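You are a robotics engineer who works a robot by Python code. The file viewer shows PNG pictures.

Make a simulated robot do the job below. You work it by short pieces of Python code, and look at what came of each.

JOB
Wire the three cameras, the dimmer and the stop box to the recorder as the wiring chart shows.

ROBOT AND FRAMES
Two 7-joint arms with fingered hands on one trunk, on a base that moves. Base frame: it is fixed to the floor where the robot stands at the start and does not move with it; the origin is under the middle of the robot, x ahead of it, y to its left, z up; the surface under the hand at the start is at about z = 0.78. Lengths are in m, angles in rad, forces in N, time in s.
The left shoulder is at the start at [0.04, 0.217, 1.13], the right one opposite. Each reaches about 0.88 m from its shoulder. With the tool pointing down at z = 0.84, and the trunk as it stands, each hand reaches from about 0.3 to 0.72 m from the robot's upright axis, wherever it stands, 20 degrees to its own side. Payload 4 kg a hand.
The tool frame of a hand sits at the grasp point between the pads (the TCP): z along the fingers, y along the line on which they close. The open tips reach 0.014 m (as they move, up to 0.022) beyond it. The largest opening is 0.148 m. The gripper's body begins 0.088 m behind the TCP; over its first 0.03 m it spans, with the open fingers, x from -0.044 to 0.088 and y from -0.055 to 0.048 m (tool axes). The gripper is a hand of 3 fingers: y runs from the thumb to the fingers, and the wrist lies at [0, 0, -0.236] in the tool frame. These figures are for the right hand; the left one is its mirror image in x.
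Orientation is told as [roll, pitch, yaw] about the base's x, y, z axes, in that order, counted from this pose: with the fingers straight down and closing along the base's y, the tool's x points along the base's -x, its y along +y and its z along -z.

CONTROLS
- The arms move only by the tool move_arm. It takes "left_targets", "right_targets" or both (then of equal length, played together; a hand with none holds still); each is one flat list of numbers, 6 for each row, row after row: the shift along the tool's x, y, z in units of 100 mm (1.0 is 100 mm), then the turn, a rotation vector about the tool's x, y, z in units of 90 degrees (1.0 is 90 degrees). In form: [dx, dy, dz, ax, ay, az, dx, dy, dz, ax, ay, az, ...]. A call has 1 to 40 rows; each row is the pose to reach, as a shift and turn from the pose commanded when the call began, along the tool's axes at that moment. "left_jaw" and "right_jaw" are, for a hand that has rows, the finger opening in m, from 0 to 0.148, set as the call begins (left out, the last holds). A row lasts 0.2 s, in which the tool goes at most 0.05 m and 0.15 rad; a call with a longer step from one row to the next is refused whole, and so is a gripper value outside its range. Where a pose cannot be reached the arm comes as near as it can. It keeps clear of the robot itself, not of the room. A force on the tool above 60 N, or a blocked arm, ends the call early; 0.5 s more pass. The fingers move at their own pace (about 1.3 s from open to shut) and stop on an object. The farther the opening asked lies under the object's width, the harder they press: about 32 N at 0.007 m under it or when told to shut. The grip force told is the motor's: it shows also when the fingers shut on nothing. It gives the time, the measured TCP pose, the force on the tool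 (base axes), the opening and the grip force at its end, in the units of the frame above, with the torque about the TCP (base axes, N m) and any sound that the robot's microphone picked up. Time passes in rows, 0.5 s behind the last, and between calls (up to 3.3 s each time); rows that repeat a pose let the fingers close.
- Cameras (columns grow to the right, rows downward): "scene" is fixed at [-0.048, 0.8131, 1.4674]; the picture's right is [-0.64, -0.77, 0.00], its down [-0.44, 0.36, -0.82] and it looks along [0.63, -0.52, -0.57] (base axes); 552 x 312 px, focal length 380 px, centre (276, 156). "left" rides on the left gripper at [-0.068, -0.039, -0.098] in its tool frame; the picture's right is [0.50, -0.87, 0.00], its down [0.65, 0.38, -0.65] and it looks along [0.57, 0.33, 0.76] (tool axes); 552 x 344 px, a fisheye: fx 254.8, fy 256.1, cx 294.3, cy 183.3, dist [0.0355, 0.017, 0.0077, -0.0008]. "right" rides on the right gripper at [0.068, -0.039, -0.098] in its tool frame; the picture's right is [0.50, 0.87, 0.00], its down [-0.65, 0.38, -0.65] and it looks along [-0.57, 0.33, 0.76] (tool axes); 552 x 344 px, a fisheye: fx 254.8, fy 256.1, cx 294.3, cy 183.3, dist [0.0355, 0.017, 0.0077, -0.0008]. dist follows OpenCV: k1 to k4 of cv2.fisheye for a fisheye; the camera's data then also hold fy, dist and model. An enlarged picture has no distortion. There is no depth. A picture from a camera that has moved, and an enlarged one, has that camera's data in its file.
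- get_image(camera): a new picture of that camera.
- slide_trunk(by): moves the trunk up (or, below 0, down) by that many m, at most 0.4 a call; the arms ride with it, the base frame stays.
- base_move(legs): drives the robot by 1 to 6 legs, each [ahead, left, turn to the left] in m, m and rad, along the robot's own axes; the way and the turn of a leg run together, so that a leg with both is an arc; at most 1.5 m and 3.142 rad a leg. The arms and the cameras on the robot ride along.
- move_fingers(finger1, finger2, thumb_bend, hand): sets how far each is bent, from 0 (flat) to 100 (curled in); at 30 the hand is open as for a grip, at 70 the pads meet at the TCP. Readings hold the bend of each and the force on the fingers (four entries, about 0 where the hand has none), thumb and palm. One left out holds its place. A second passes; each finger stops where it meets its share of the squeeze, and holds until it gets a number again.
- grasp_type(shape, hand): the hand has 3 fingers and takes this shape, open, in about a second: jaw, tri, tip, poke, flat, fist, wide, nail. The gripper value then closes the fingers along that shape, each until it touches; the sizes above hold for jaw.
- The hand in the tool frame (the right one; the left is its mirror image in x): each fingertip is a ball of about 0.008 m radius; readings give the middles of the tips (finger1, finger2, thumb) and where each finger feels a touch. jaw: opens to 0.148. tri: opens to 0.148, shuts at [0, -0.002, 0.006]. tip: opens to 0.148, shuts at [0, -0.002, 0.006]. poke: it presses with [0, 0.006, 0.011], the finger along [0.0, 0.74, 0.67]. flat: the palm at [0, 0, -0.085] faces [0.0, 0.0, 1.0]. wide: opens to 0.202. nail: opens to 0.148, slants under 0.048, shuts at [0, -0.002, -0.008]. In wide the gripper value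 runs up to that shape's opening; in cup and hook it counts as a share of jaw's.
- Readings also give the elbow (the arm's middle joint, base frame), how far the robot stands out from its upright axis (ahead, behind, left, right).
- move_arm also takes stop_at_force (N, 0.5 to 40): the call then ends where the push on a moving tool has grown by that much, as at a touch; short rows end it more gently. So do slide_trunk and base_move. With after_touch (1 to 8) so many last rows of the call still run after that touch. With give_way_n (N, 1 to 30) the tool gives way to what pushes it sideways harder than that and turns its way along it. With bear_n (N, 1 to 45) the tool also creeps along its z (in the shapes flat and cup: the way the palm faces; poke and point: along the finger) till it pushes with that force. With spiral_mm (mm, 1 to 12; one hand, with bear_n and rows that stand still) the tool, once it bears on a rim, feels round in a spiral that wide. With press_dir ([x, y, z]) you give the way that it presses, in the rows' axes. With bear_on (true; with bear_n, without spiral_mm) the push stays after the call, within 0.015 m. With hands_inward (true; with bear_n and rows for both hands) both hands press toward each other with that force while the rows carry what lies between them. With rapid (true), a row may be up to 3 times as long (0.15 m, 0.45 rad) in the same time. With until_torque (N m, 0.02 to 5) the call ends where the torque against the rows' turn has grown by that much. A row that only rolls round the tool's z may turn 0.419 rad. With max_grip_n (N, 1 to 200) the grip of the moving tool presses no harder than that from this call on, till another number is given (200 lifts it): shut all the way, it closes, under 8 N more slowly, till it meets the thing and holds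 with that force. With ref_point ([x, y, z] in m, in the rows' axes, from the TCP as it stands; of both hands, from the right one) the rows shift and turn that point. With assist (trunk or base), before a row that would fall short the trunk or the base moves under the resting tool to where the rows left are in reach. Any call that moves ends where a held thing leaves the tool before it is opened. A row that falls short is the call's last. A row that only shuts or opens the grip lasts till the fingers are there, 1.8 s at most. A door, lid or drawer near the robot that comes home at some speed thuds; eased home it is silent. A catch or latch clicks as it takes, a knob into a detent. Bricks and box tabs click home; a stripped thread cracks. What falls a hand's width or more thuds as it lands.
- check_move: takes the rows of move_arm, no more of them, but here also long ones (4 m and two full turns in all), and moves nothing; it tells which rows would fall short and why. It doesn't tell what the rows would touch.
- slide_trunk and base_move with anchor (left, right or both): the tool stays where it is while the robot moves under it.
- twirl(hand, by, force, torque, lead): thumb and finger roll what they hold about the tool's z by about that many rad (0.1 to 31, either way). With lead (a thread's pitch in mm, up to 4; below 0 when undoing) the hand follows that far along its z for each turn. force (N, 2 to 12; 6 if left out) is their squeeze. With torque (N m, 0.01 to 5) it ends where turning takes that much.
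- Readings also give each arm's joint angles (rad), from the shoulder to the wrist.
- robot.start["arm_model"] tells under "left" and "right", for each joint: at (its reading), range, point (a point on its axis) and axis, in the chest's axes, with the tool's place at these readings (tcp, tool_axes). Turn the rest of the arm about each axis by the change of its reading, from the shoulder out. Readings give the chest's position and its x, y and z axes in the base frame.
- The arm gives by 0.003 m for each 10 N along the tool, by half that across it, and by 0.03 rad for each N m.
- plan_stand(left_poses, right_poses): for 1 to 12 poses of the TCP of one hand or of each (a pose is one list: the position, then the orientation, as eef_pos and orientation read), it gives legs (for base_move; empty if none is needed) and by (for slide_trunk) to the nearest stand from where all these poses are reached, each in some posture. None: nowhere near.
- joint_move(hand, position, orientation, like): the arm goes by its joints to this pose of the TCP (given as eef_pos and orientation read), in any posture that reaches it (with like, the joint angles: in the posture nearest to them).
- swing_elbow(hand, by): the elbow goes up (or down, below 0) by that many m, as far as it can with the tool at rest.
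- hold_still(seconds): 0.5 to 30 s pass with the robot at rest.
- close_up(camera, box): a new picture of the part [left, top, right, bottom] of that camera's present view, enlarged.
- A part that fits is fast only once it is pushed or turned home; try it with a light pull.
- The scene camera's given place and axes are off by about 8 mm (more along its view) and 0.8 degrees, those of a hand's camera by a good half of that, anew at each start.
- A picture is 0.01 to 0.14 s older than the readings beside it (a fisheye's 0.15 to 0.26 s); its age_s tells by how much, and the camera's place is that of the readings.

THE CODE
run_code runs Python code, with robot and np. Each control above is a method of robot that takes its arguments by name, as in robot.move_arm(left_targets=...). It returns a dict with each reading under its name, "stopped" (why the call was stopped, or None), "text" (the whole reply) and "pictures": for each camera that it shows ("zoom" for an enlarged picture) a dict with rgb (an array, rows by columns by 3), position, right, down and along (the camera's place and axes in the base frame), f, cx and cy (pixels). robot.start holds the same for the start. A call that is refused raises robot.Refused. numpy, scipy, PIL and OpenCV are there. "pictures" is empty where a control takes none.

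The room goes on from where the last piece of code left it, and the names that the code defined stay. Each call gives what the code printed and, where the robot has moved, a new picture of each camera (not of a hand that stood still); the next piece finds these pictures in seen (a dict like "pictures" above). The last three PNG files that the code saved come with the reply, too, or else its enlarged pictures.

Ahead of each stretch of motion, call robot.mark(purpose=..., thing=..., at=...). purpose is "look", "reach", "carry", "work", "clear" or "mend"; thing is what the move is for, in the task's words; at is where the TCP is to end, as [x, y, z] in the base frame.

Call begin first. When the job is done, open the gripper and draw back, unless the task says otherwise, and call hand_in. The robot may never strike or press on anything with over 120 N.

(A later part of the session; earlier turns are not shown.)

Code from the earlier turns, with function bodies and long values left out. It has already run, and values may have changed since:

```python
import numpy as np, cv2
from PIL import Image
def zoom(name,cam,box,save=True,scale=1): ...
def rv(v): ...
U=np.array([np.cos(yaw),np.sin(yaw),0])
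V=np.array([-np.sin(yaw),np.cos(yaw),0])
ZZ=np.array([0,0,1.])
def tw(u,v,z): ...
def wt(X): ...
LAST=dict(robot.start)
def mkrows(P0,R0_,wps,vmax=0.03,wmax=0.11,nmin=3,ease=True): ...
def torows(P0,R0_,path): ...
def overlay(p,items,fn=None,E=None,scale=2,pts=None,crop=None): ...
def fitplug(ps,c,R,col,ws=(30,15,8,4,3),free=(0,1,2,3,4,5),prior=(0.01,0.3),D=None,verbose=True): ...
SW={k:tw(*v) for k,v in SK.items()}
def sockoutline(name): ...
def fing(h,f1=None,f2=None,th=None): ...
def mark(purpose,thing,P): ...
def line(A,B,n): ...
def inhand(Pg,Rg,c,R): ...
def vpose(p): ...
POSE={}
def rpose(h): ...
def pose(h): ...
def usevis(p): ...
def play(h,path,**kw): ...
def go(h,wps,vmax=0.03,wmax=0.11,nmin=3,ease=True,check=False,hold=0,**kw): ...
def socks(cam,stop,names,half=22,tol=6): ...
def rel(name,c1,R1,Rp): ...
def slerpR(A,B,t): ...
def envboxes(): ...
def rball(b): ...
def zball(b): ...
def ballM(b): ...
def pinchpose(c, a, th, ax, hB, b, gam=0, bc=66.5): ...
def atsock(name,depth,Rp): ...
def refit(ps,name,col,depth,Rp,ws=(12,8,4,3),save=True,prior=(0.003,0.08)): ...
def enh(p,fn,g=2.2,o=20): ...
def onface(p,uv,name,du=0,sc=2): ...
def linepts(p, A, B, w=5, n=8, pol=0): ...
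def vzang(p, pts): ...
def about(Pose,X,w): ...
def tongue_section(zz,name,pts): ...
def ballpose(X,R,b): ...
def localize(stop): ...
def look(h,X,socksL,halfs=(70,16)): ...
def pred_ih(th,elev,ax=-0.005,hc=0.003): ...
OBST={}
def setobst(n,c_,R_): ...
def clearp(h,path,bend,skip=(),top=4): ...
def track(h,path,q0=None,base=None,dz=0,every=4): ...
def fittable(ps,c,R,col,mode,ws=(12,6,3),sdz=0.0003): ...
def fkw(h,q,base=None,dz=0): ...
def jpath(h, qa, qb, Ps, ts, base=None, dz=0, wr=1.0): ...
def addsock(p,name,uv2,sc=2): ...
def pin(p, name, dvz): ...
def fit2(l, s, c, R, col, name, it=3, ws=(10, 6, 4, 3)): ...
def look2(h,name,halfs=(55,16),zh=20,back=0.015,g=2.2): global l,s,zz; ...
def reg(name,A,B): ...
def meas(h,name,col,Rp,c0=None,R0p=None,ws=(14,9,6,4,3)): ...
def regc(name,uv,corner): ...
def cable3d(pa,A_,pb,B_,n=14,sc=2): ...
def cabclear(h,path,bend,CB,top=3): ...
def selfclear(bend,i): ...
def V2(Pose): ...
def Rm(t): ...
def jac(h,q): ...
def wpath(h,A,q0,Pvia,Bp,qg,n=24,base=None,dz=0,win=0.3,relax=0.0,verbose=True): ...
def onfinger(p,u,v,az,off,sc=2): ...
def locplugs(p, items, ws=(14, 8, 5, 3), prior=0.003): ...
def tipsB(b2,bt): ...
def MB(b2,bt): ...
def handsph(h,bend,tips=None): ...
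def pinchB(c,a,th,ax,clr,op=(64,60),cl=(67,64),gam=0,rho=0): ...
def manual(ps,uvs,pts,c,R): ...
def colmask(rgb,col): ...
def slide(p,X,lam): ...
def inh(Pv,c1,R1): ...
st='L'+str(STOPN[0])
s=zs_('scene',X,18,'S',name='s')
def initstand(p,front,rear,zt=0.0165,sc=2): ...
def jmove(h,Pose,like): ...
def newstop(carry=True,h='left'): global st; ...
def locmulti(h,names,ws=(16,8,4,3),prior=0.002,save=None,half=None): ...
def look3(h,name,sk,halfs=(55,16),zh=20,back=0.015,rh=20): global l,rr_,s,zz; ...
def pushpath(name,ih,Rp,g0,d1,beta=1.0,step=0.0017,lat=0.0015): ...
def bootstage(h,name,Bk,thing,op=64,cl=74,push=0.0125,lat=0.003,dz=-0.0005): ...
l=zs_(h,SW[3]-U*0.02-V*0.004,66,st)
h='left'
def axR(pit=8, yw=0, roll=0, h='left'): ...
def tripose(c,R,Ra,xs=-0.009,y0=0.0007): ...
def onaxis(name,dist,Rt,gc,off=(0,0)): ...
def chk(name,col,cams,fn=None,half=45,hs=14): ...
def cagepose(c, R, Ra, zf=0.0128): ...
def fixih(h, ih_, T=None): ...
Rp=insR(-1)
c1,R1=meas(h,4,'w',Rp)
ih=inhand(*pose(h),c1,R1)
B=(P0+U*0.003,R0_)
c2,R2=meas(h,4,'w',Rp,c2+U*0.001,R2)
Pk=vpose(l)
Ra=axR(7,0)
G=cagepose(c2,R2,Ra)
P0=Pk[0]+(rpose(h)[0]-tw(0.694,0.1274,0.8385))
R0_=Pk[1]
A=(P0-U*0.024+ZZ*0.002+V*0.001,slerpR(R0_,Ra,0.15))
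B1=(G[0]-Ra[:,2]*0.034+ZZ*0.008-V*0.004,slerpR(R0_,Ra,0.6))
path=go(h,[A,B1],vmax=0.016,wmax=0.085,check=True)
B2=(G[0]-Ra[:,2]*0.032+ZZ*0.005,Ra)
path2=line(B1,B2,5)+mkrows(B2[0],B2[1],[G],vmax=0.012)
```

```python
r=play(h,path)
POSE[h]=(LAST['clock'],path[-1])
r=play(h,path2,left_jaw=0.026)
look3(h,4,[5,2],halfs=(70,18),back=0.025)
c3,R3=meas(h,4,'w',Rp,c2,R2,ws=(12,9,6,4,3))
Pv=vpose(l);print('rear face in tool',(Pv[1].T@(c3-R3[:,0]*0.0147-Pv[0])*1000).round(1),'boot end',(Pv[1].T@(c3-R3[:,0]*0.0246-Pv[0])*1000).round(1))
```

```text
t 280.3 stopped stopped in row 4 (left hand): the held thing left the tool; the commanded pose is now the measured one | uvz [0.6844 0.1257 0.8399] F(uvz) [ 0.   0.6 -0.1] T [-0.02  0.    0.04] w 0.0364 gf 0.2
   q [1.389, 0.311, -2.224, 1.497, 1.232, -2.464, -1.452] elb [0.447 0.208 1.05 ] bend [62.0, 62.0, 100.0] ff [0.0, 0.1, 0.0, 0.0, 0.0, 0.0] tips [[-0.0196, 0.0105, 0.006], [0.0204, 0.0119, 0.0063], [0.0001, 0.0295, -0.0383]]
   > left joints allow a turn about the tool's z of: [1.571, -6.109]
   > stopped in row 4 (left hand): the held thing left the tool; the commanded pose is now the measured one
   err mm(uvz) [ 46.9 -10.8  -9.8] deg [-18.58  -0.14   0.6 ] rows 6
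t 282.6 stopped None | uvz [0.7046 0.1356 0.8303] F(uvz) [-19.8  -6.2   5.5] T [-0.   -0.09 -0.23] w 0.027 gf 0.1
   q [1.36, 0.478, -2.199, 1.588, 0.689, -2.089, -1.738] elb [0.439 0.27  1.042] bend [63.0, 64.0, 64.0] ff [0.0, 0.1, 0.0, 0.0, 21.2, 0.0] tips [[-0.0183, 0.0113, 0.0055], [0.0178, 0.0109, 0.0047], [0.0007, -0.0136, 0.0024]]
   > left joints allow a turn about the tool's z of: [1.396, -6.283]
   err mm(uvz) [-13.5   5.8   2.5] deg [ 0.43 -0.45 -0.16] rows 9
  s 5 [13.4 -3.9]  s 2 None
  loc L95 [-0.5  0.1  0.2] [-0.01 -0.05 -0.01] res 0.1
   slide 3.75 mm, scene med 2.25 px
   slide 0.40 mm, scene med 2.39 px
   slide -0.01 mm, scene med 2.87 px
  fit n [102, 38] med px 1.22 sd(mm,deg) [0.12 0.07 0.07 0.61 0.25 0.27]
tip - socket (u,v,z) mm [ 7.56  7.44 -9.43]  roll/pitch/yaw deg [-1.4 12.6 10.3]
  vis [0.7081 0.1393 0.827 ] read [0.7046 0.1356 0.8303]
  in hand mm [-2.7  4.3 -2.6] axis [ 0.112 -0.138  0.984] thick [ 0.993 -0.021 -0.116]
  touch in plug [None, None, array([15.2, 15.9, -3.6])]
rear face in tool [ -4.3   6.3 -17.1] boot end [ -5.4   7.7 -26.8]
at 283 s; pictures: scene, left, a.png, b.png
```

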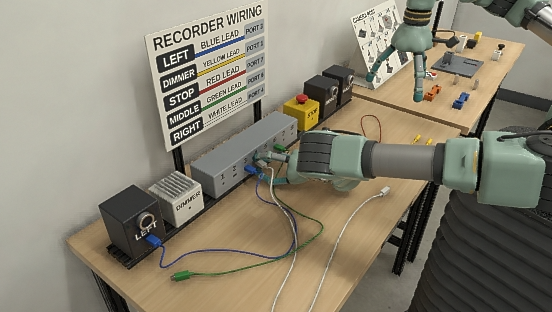

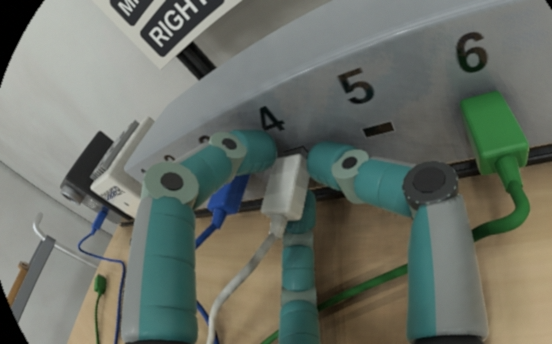

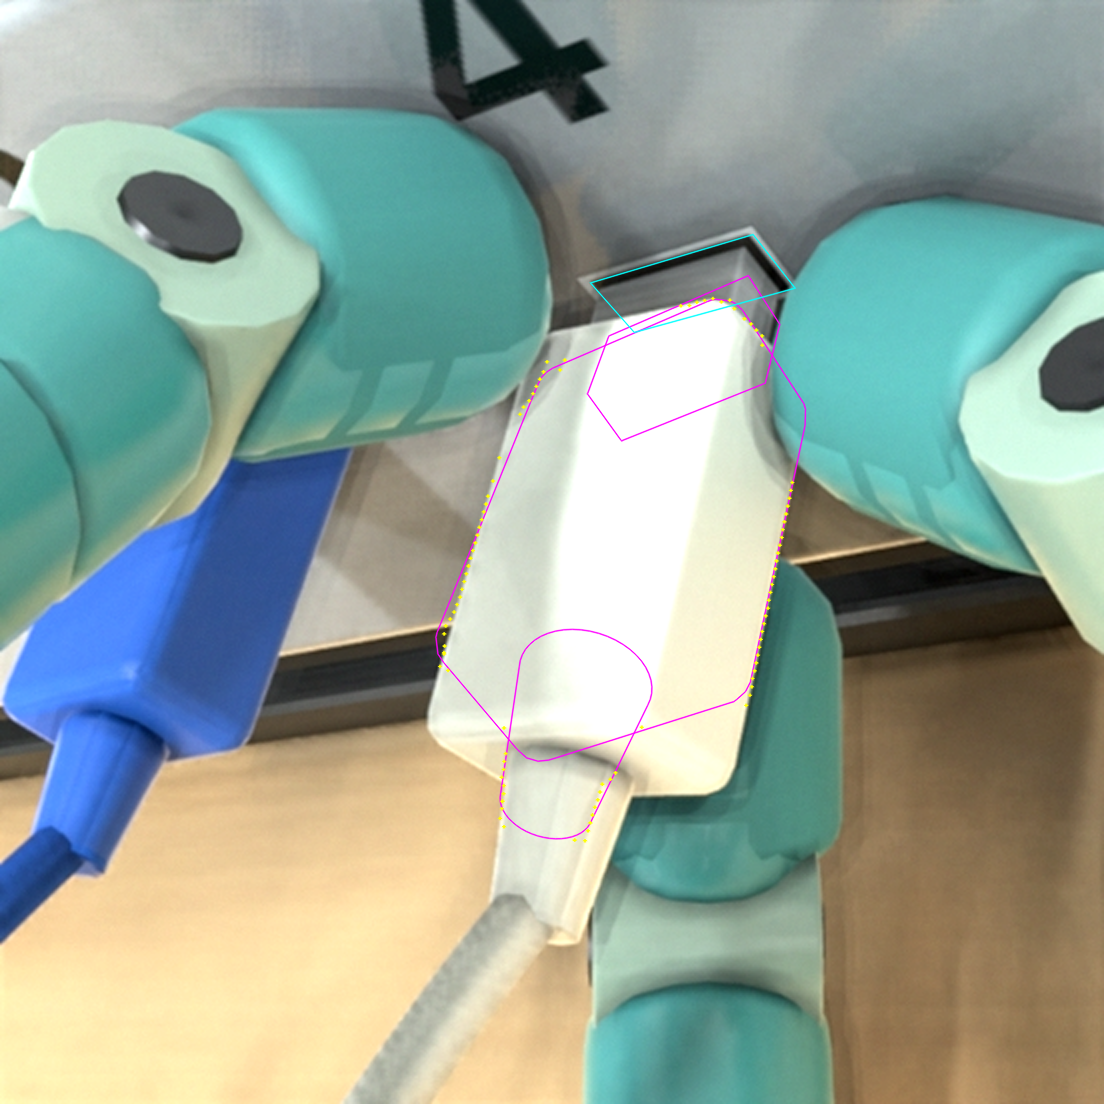

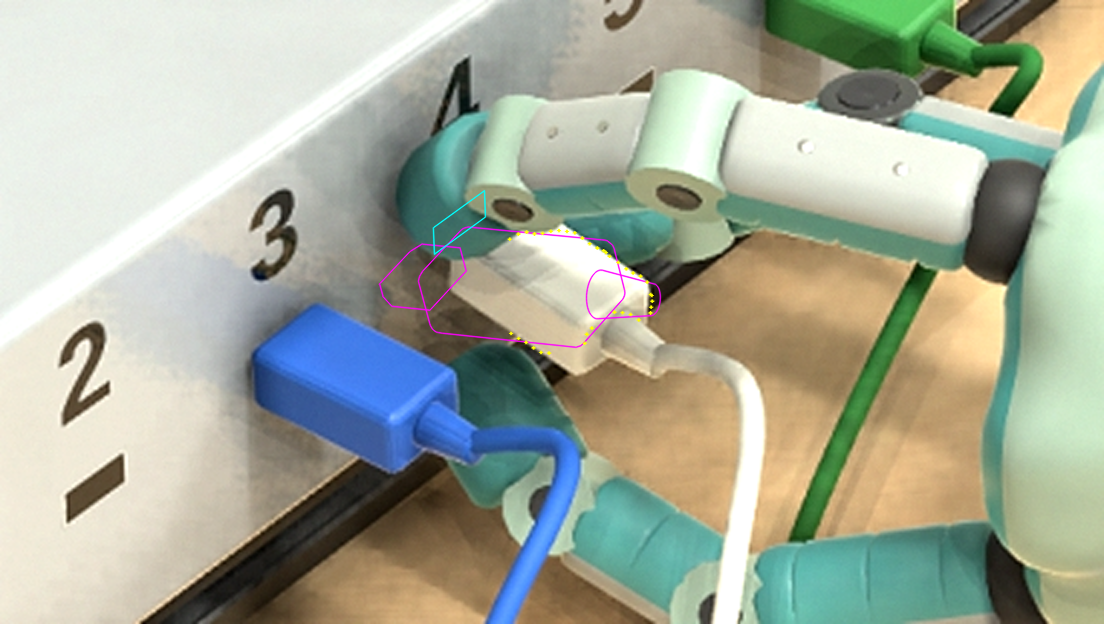

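```python
_play0=play
class Stop(Exception): pass
def play(h,path,ok=False,**kw):
    r=_play0(h,path,**kw)
    if r['stopped'] and not ok: raise Stop(r['stopped'])
    return r
localize(st)
c_,R_=about((c2,R2),SW[4],V*np.radians(-6))
c3,R3,Es=fitplug([l,s],c_,R_,'w',ws=(20,12,9,6,4,3),prior=(0.004,0.15));rel(4,c3,R3,Rp)
overlay(enh(l,None,1.5,5),[(c3,R3,'w')],'a',Es[0],pts=[sockoutline(4)]);overlay(enh(s,None,1.5,5),[(c3,R3,'w')],'b',Es[1],pts=[sockoutline(4)])
Pv=vpose(l);print(wt(Pv[0]),wt(Pv[1][:,2]));inh(Pv,c3,R3);
```

```text
loc L95 [-0.5  0.1  0.2] [-0.01 -0.05 -0.01] res 0.1
  fit n [172, 50] med px 0.74 sd(mm,deg) [0.03 0.05 0.05 0.51 0.15 0.13]
tip - socket (u,v,z) mm [3.65 0.02 0.98]  roll/pitch/yaw deg [ 1.3 -8.5 -4.6]
[0.7055 0.1371 0.8293] [ 0.9455  0.3092 -0.1025]
  in hand mm [-1.8  5.7 -4. ] axis [-0.257 -0.372  0.892] thick [ 0.966 -0.074  0.247]
  touch [None, None, array([21. , 12.1,  1.8])] tips [array([ 10.6,  -9.2, -14.1]), array([ 0.8, -7.6, 20.7]), array([12.2, 15.5,  5.4])]
at 283 s; pictures: a.png, b.png
```

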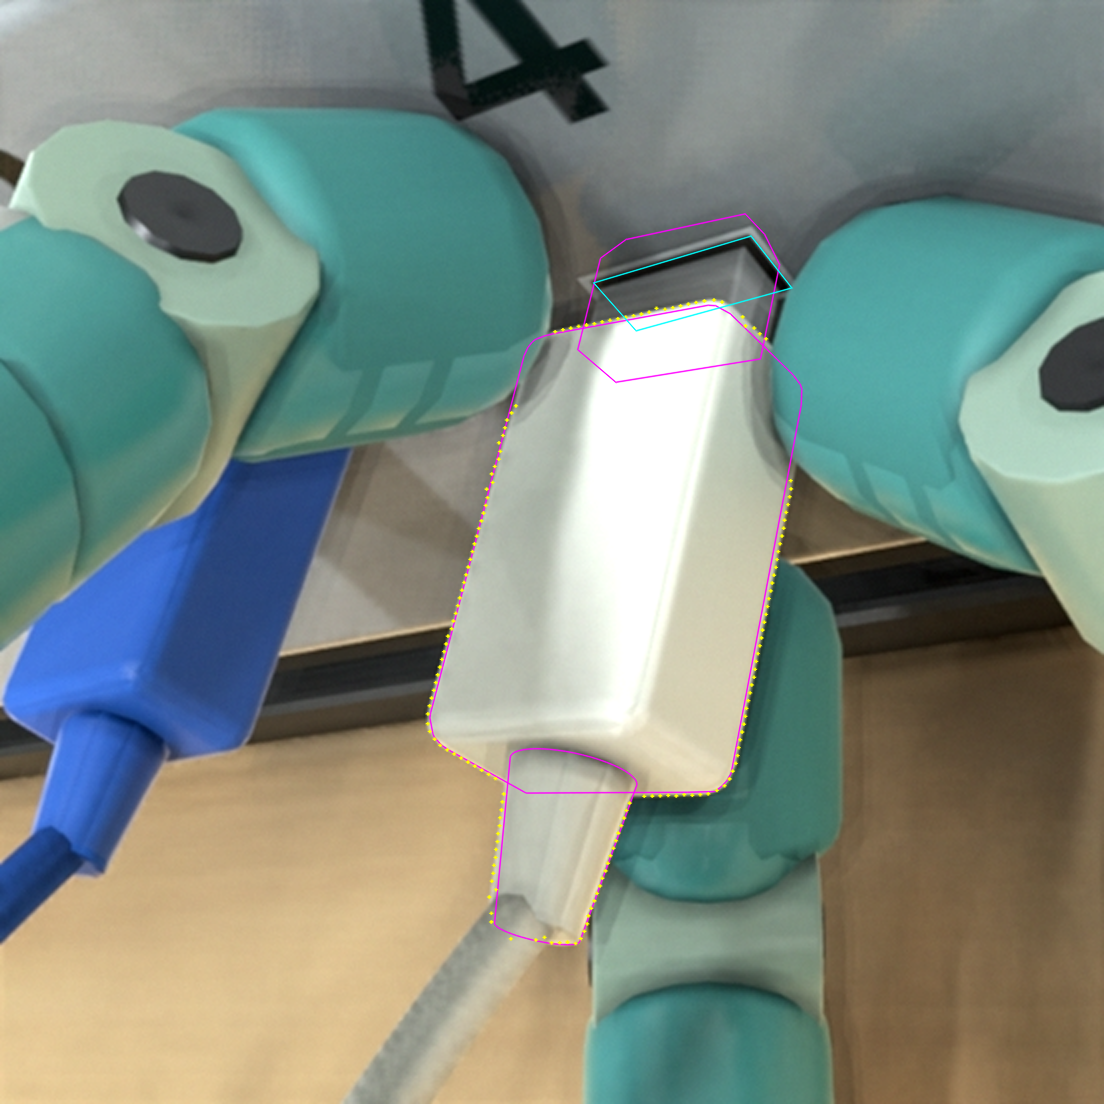

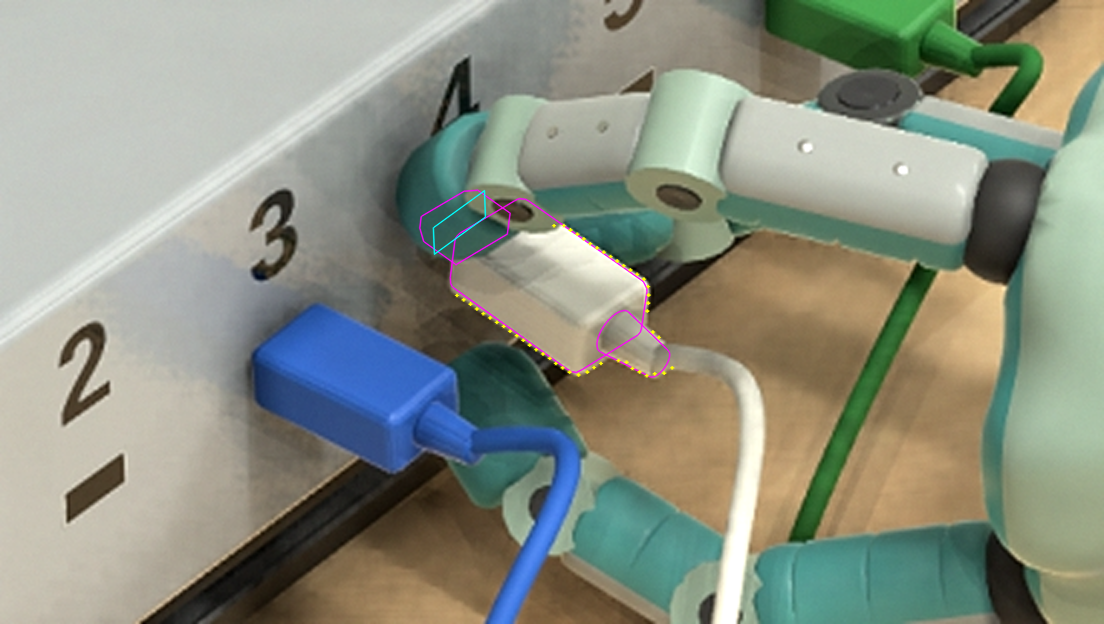

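```python
Pr,Rr=rpose(h)
Pcmd=tw(0.6844,0.1257,0.8399)+(Rr@Ra.T)@(G[0]-B1[0])+(Pv[0]-Pr)
print(wt(Pcmd),wt(Pv[0]))
POSE[h]=(LAST['clock'],(Pcmd,Pv[1]))
setobst('w1',c3,R3)
Ra=axR(7,2)
G=cagepose(c3,R3,Ra,zf=0.0145);G=(G[0]+ZZ*0.0025,Ra)
A=(Pv[0]-U*0.003+ZZ*0.0015,Pv[1])
path=line((Pcmd,Pv[1]),A,2)+mkrows(A[0],A[1],[G],vmax=0.01,wmax=0.07)
print(wt(G[0]),robot.check_move(left_targets=torows(Pcmd,Pv[1],path))['text']);clearp(h,path[1:],[63,63,63])
```

```text
[0.7162 0.1419 0.8276] [0.7055 0.1371 0.8293]
[0.6713 0.1431 0.8312] every row is in reach
left fingertips at the last pose, as now bent (base frame): [[0.623, 0.307, 0.849], [0.618, 0.306, 0.815], [0.624, 0.282, 0.832]]
   plugs mm: [('w1', 2.0, 'f1ball', 0), ('in6', 10.1, 'thpip', 0), ('in3', 16.1, 'f1tip', 4), ('w2', 61.8, 'wrist', 1)]
   clearance mm: [('rec', np.float64(-4.5), 'thtip', 0), ('table', np.float64(4.3), 'f2pip', 0), ('rail', np.float64(15.9), 'f2tip', 0)]
at 283 s; pictures: scene
```

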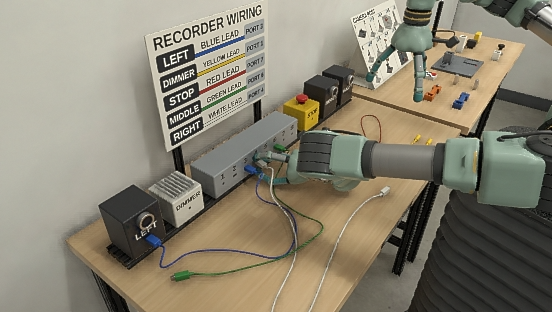

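```python
mark('mend','boot of white plug in port 4',G[0])
r=play(h,path)
def bootlook(h,name,col,sk,c,R):
    look3(h,name,sk,halfs=(70,18),back=0.025)
    c3,R3=meas(h,name,col,Rp,c,R,ws=(14,9,6,4,3))
    Pv=vpose(l);print('rear face in tool',(Pv[1].T@(c3-R3[:,0]*0.0147-Pv[0])*1000).round(1),'boot end',(Pv[1].T@(c3-R3[:,0]*0.0246-Pv[0])*1000).round(1));return c3,R3
c4,R4=bootlook(h,4,'w',[5],c3,R3)
```

```text
t 285.3 stopped None | uvz [0.6719 0.1425 0.8345] F(uvz) [ 0.4  0.2 -0.5] T [-0.01 -0.03  0.03] w 0.0257 gf 0.0
   q [1.351, 0.686, -2.215, 1.852, 0.311, -1.916, -1.843] elb [0.418 0.341 1.051] bend [63.0, 63.0, 63.0] ff [0.0, 0.0, 0.0, 0.1, 0.0, 0.1] tips [[-0.0183, 0.0099, 0.0063], [0.0173, 0.0113, 0.0058], [-0.0001, -0.0208, 0.0058]]
   > left joints allow a turn about the tool's z of: [1.396, -6.283]
   err mm(uvz) [12.2  5.8  0.6] deg [-0.95  0.47 -0.18] rows 7
  s 5 [ 18.2 -20.1]
  loc L96 [-0.8  0.8  0.5] [-0.11 -0.1  -0.01] res 0.1
   slide 3.08 mm, scene med 1.36 px
   slide -0.21 mm, scene med 1.26 px
   slide 0.06 mm, scene med 1.38 px
  fit n [150, 57] med px 0.23 sd(mm,deg) [0.06 0.03 0.06 0.31 0.16 0.09]
tip - socket (u,v,z) mm [4.63 0.13 0.18]  roll/pitch/yaw deg [ 0.4 -7.2 -4.3]
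  vis [0.6722 0.1451 0.831 ] read [0.6719 0.1425 0.8345]
  in hand mm [-4.1 -5.4 28.3] axis [-0.253 -0.126  0.959] thick [ 0.967 -0.005  0.254]
  touch in plug [None, None, array([-15.8,  10.2,  -5.4])]
rear face in tool [-0.4 -3.5 14.2] boot end [ 2.1 -2.3  4.7]
at 285 s; pictures: scene, left, a.png, b.png
```

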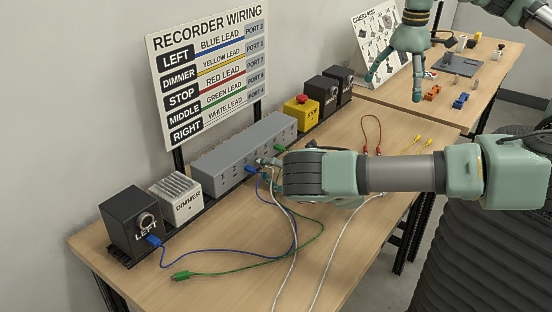

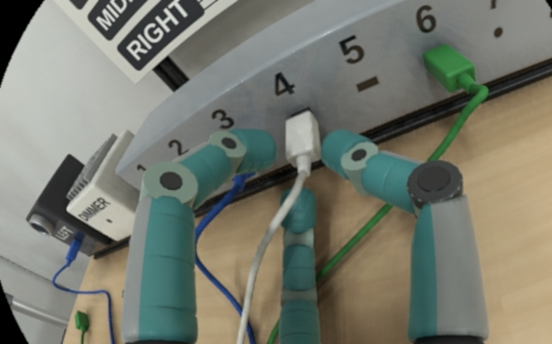

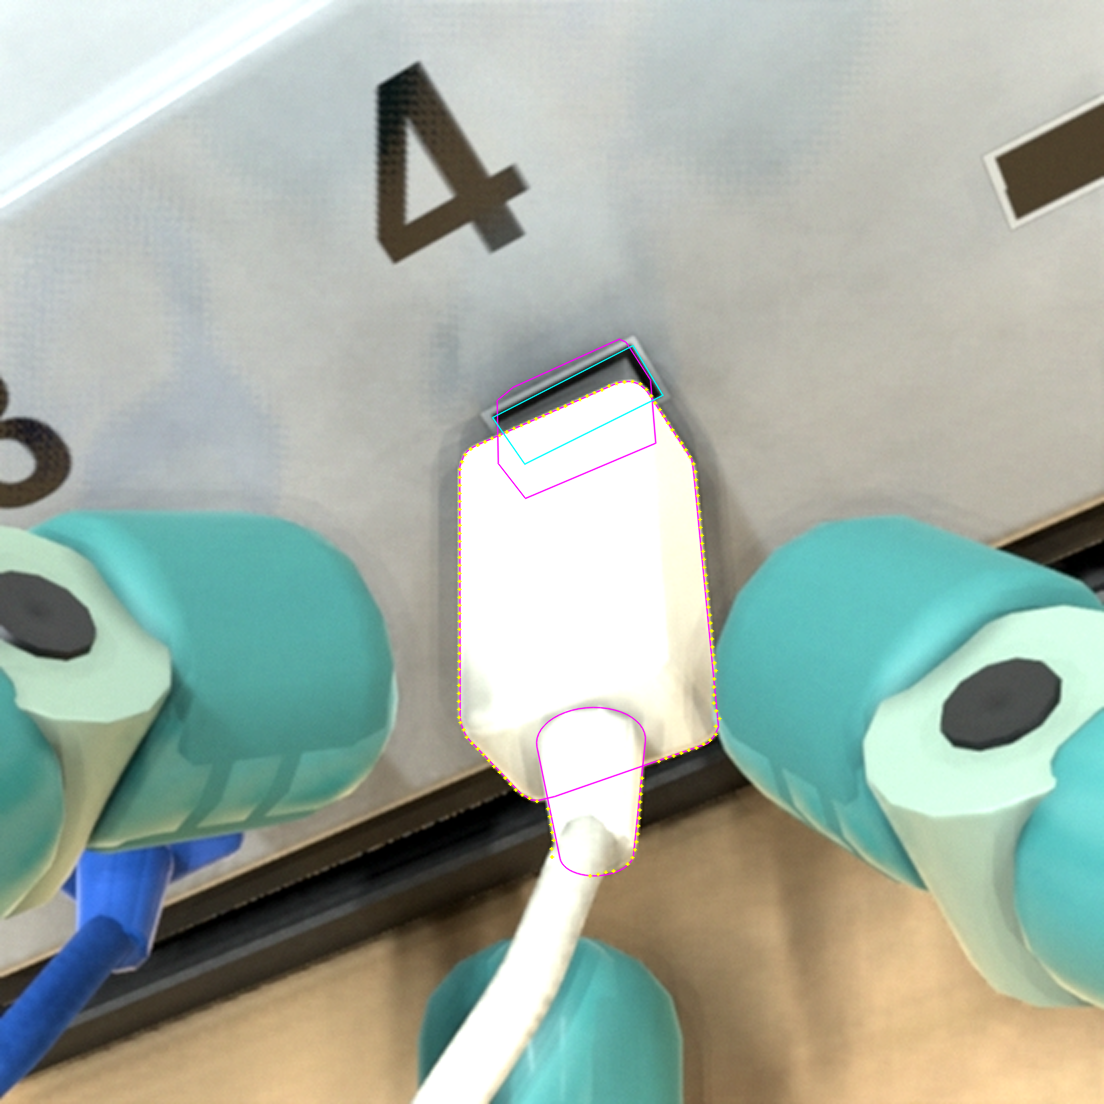

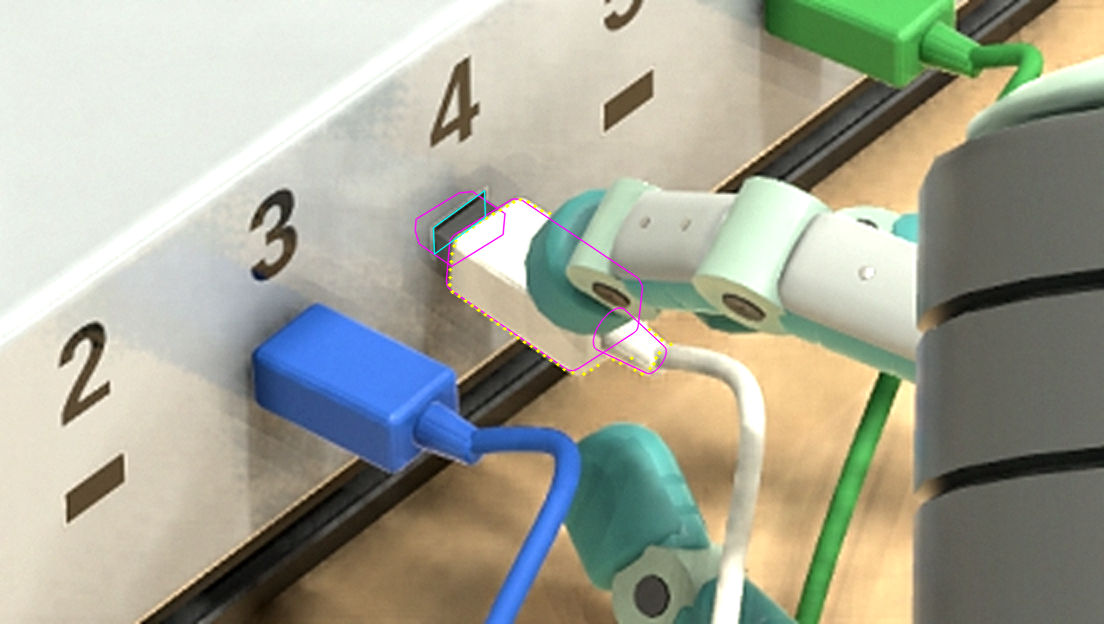

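```python
def cagepush(h,name,shift,push,thing,nclose=5,off=(0,0),Rt=None):
    P0,R0_=pose(h);A=(P0+R0_@np.array(shift),R0_);gc=np.array([0,0,0.005]);Rt=R0_ if Rt is None else Rt
    d0=(SW[name]-(A[0]+R0_@gc))@U
    B=onaxis(name,d0-0.0015,Rt,gc,off);C=onaxis(name,d0-push,Rt,gc,off)
    mark('work',thing,B[0]+U*0.005)
    r=play(h,[A]*nclose+line(A,B,2)+line(B,C,5),left_jaw=0.0,max_grip_n=14) if h=='left' else play(h,[A]*nclose+line(A,B,2)+line(B,C,5),right_jaw=0.0,max_grip_n=14)
    print(LAST[h+'_touch']);return r
usevis(l)
r=cagepush(h,4,(0.0012,-0.0018,0),0.0155,'white plug into port 4',off=(0,0.0005))
look3(h,4,[5],halfs=(70,20),back=0.025)
c_,R_=atsock(4,0.0094,Rp)
overlay(enh(l,None,1.3,5),[(c_,R_,'w')],'a',pts=[sockoutline(4)]);overlay(enh(s,None,1.5,5),[(c_,R_,'w')],'b',pts=[sockoutline(4)])
print(wt(vpose(l)[0]))
```

```text
visual-read tcp mm [ 0.2  2.7 -3.5] [-0.02  0.08  0.12]
t 288.2 stopped None | uvz [0.6755 0.1367 0.8365] F(uvz) [-21.    3.3   0.6] T [ 0.03 -0.02  0.26] w 0.0 gf 14.0
   q [1.328, 0.684, -2.157, 1.826, 0.295, -1.874, -1.911] elb [0.417 0.338 1.044] bend [68.0, 69.0, 70.0] ff [16.0, 25.2, 0.0, 0.0, 9.9, 0.0] tips [[-0.009, 0.0069, 0.0077], [0.0078, 0.0058, 0.0073], [0.0003, -0.0055, 0.0064]]
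   > left joints allow a turn about the tool's z of: [1.396, -6.283]
   > heard: snap
   err mm(uvz) [-11.9   0.3  -2.4] deg [0.08 0.22 0.49] rows 12
[[-0.0058, 0.0105, 0.016], [0.0039, 0.0059, 0.0125], [-0.0001, -0.0002, 0.008]]
  s 5 [13.4 -8.8]
  loc L97 [-0.6  0.3  0.3] [-0.05 -0.07 -0.01] res 0.1
[0.6753 0.1377 0.8349]
at 288 s; pictures: scene, left, a.png, b.png
```

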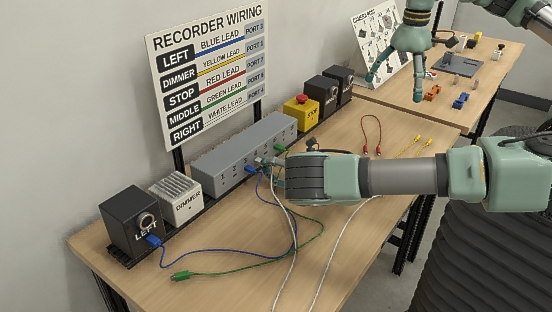

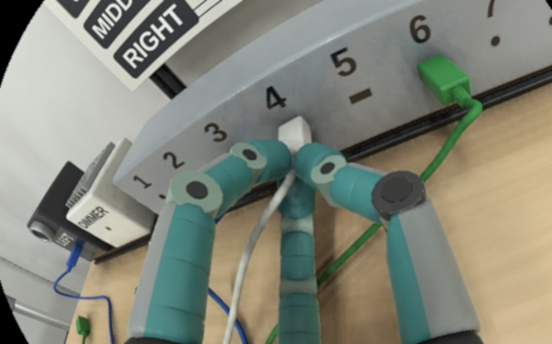

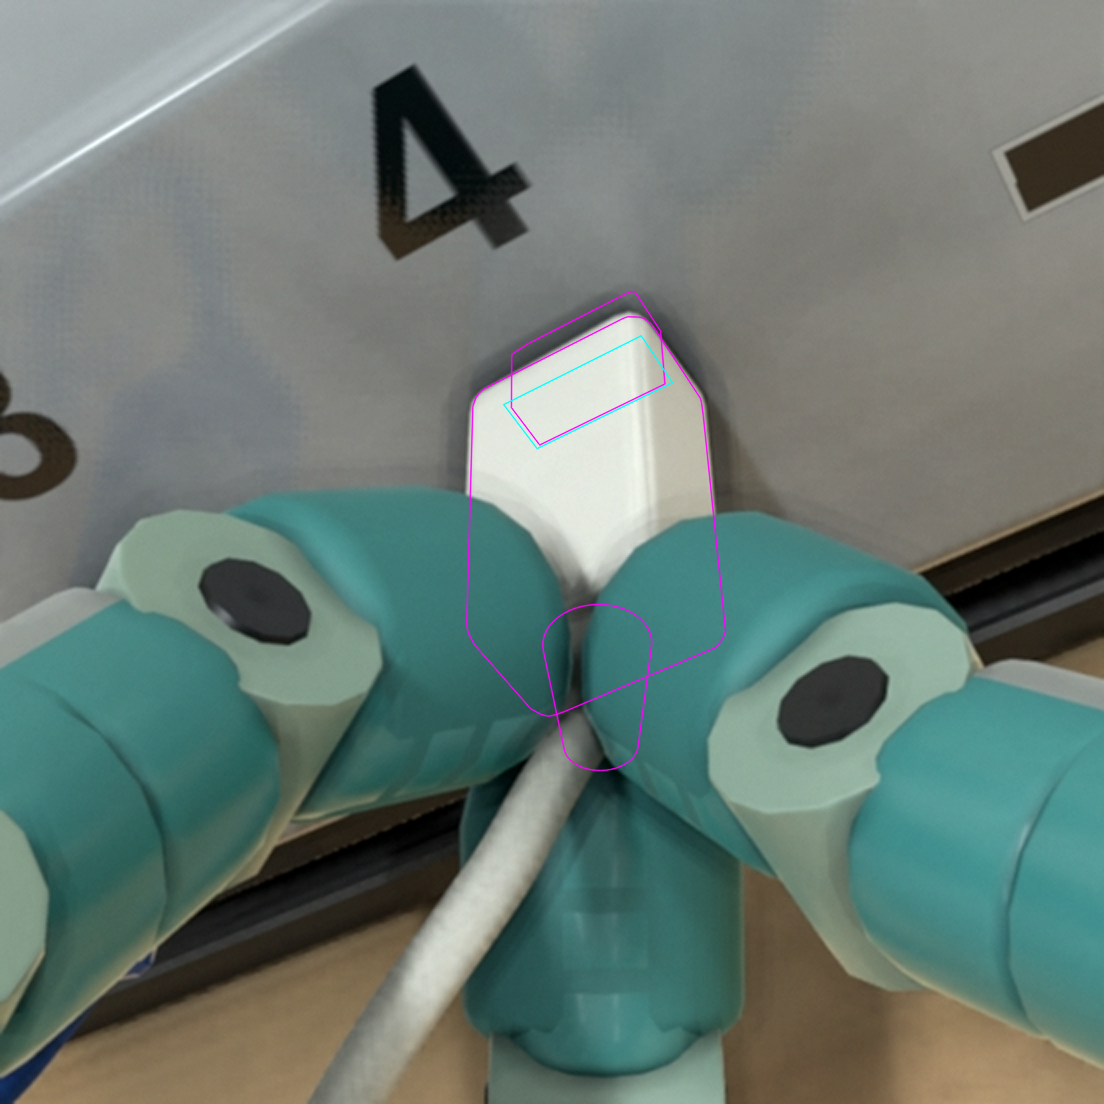

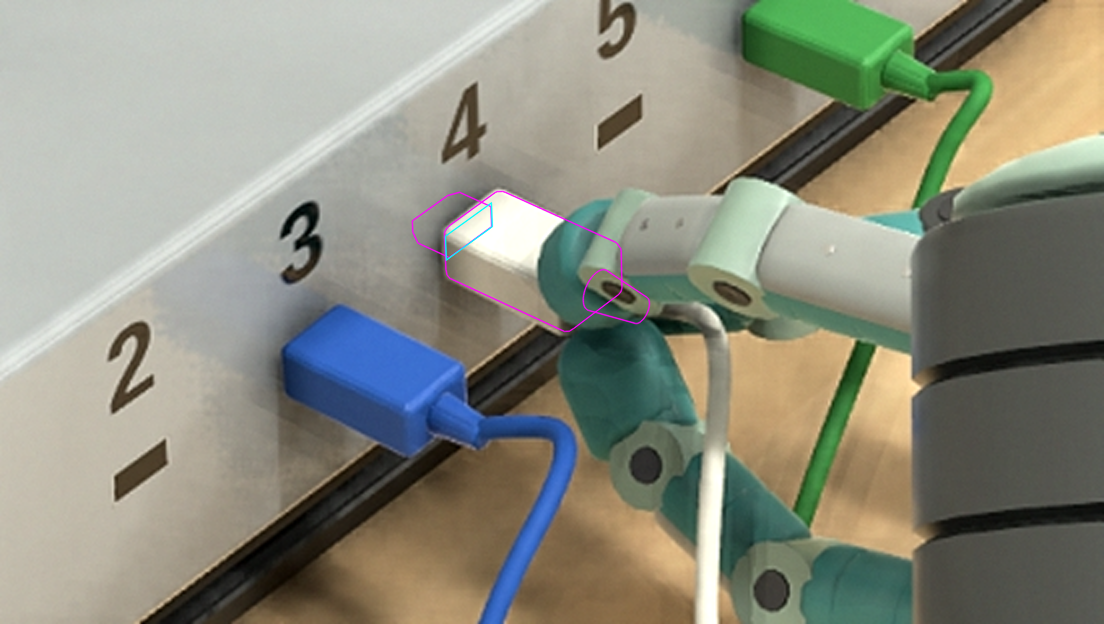

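```python
setobst('in4',*atsock(4,0.0094,Rp));OBST.pop('w1',None)
def leave(h,thing,jaw=0.0265,up=0.012,back=0.032,side=-0.004,more=None):
    P0,R0_=pose(h);Pt=vpose(l)[0]
    A1=(Pt-U*0.002,R0_);A2=(Pt-U*back+ZZ*up+V*side,R0_)
    path=line((P0,R0_),A1,2)+(line(A1,A2,3) if more is None else mkrows(A1[0],A1[1],[A2]+more,vmax=0.025))
    mark('clear',thing,path[-1][0]);r=play(h,path,**{h+'_jaw':jaw},max_grip_n=200);POSE[h]=(LAST['clock'],path[-1]);return r
P0,R0_=vpose(l)
Up=(tw(0.60,0.16,0.93),rv(V*np.radians(25))@R0_)
print(robot.check_move(left_targets=torows(*pose(h),[Up]))['text'])
r=leave(h,'white plug in port 4',more=[Up])
newstop(False,h);socks(h,st,[5,2]);localize(st)
cW,RW=chk(4,'w',['scene','left'],'a',half=40)
z=zoom('x','scene',[130,130,400,312],save=False);Image.fromarray(cv2.resize(z['rgb'],None,fx=2.5,fy=2.5,interpolation=cv2.INTER_CUBIC)).save('b.png')
```

```text
every row is in reach
left fingertips at the last pose, as now bent (base frame): [[0.553, 0.301, 0.935], [0.544, 0.298, 0.92], [0.551, 0.288, 0.927]]
t 290.5 stopped None | uvz [0.598  0.1558 0.9297] F(uvz) [-0.2  0.  -0.5] T [-0.03  0.02  0.03] w 0.0273 gf 0.1
   q [1.625, 0.93, -1.941, 2.332, 0.97, -1.887, -2.278] elb [0.392 0.416 1.135] bend [63.0, 63.0, 63.0] ff [0.0, 0.0, 0.0, 0.0, 0.0, 0.1] tips [[-0.0183, 0.0099, 0.0052], [0.018, 0.0103, 0.0058], [0.0003, -0.0205, 0.0055]]
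   > left joints allow a turn about the tool's z of: [1.047, -6.283]
   err mm(uvz) [10.1 -1.9 -1.4] deg [ 0.23 -0.52 -0.11] rows 9
  s 5 [14.5 -5.4]  s 2 [ 9.5 -1.9]
  loc L98 [-0.6 -0.   0.8] [-0.03 -0.15 -0.01] res 0.1
  fit n [88, 160] med px 0.41 sd(mm,deg) [0.05 0.02 0.05 0.45 0.24 0.08]
tip - socket (u,v,z) mm [ 9.46 -0.24  0.76]  roll/pitch/yaw deg [-6.2 -1.9 -0.3]
at 290 s; pictures: scene, left, a.png, b.png
```

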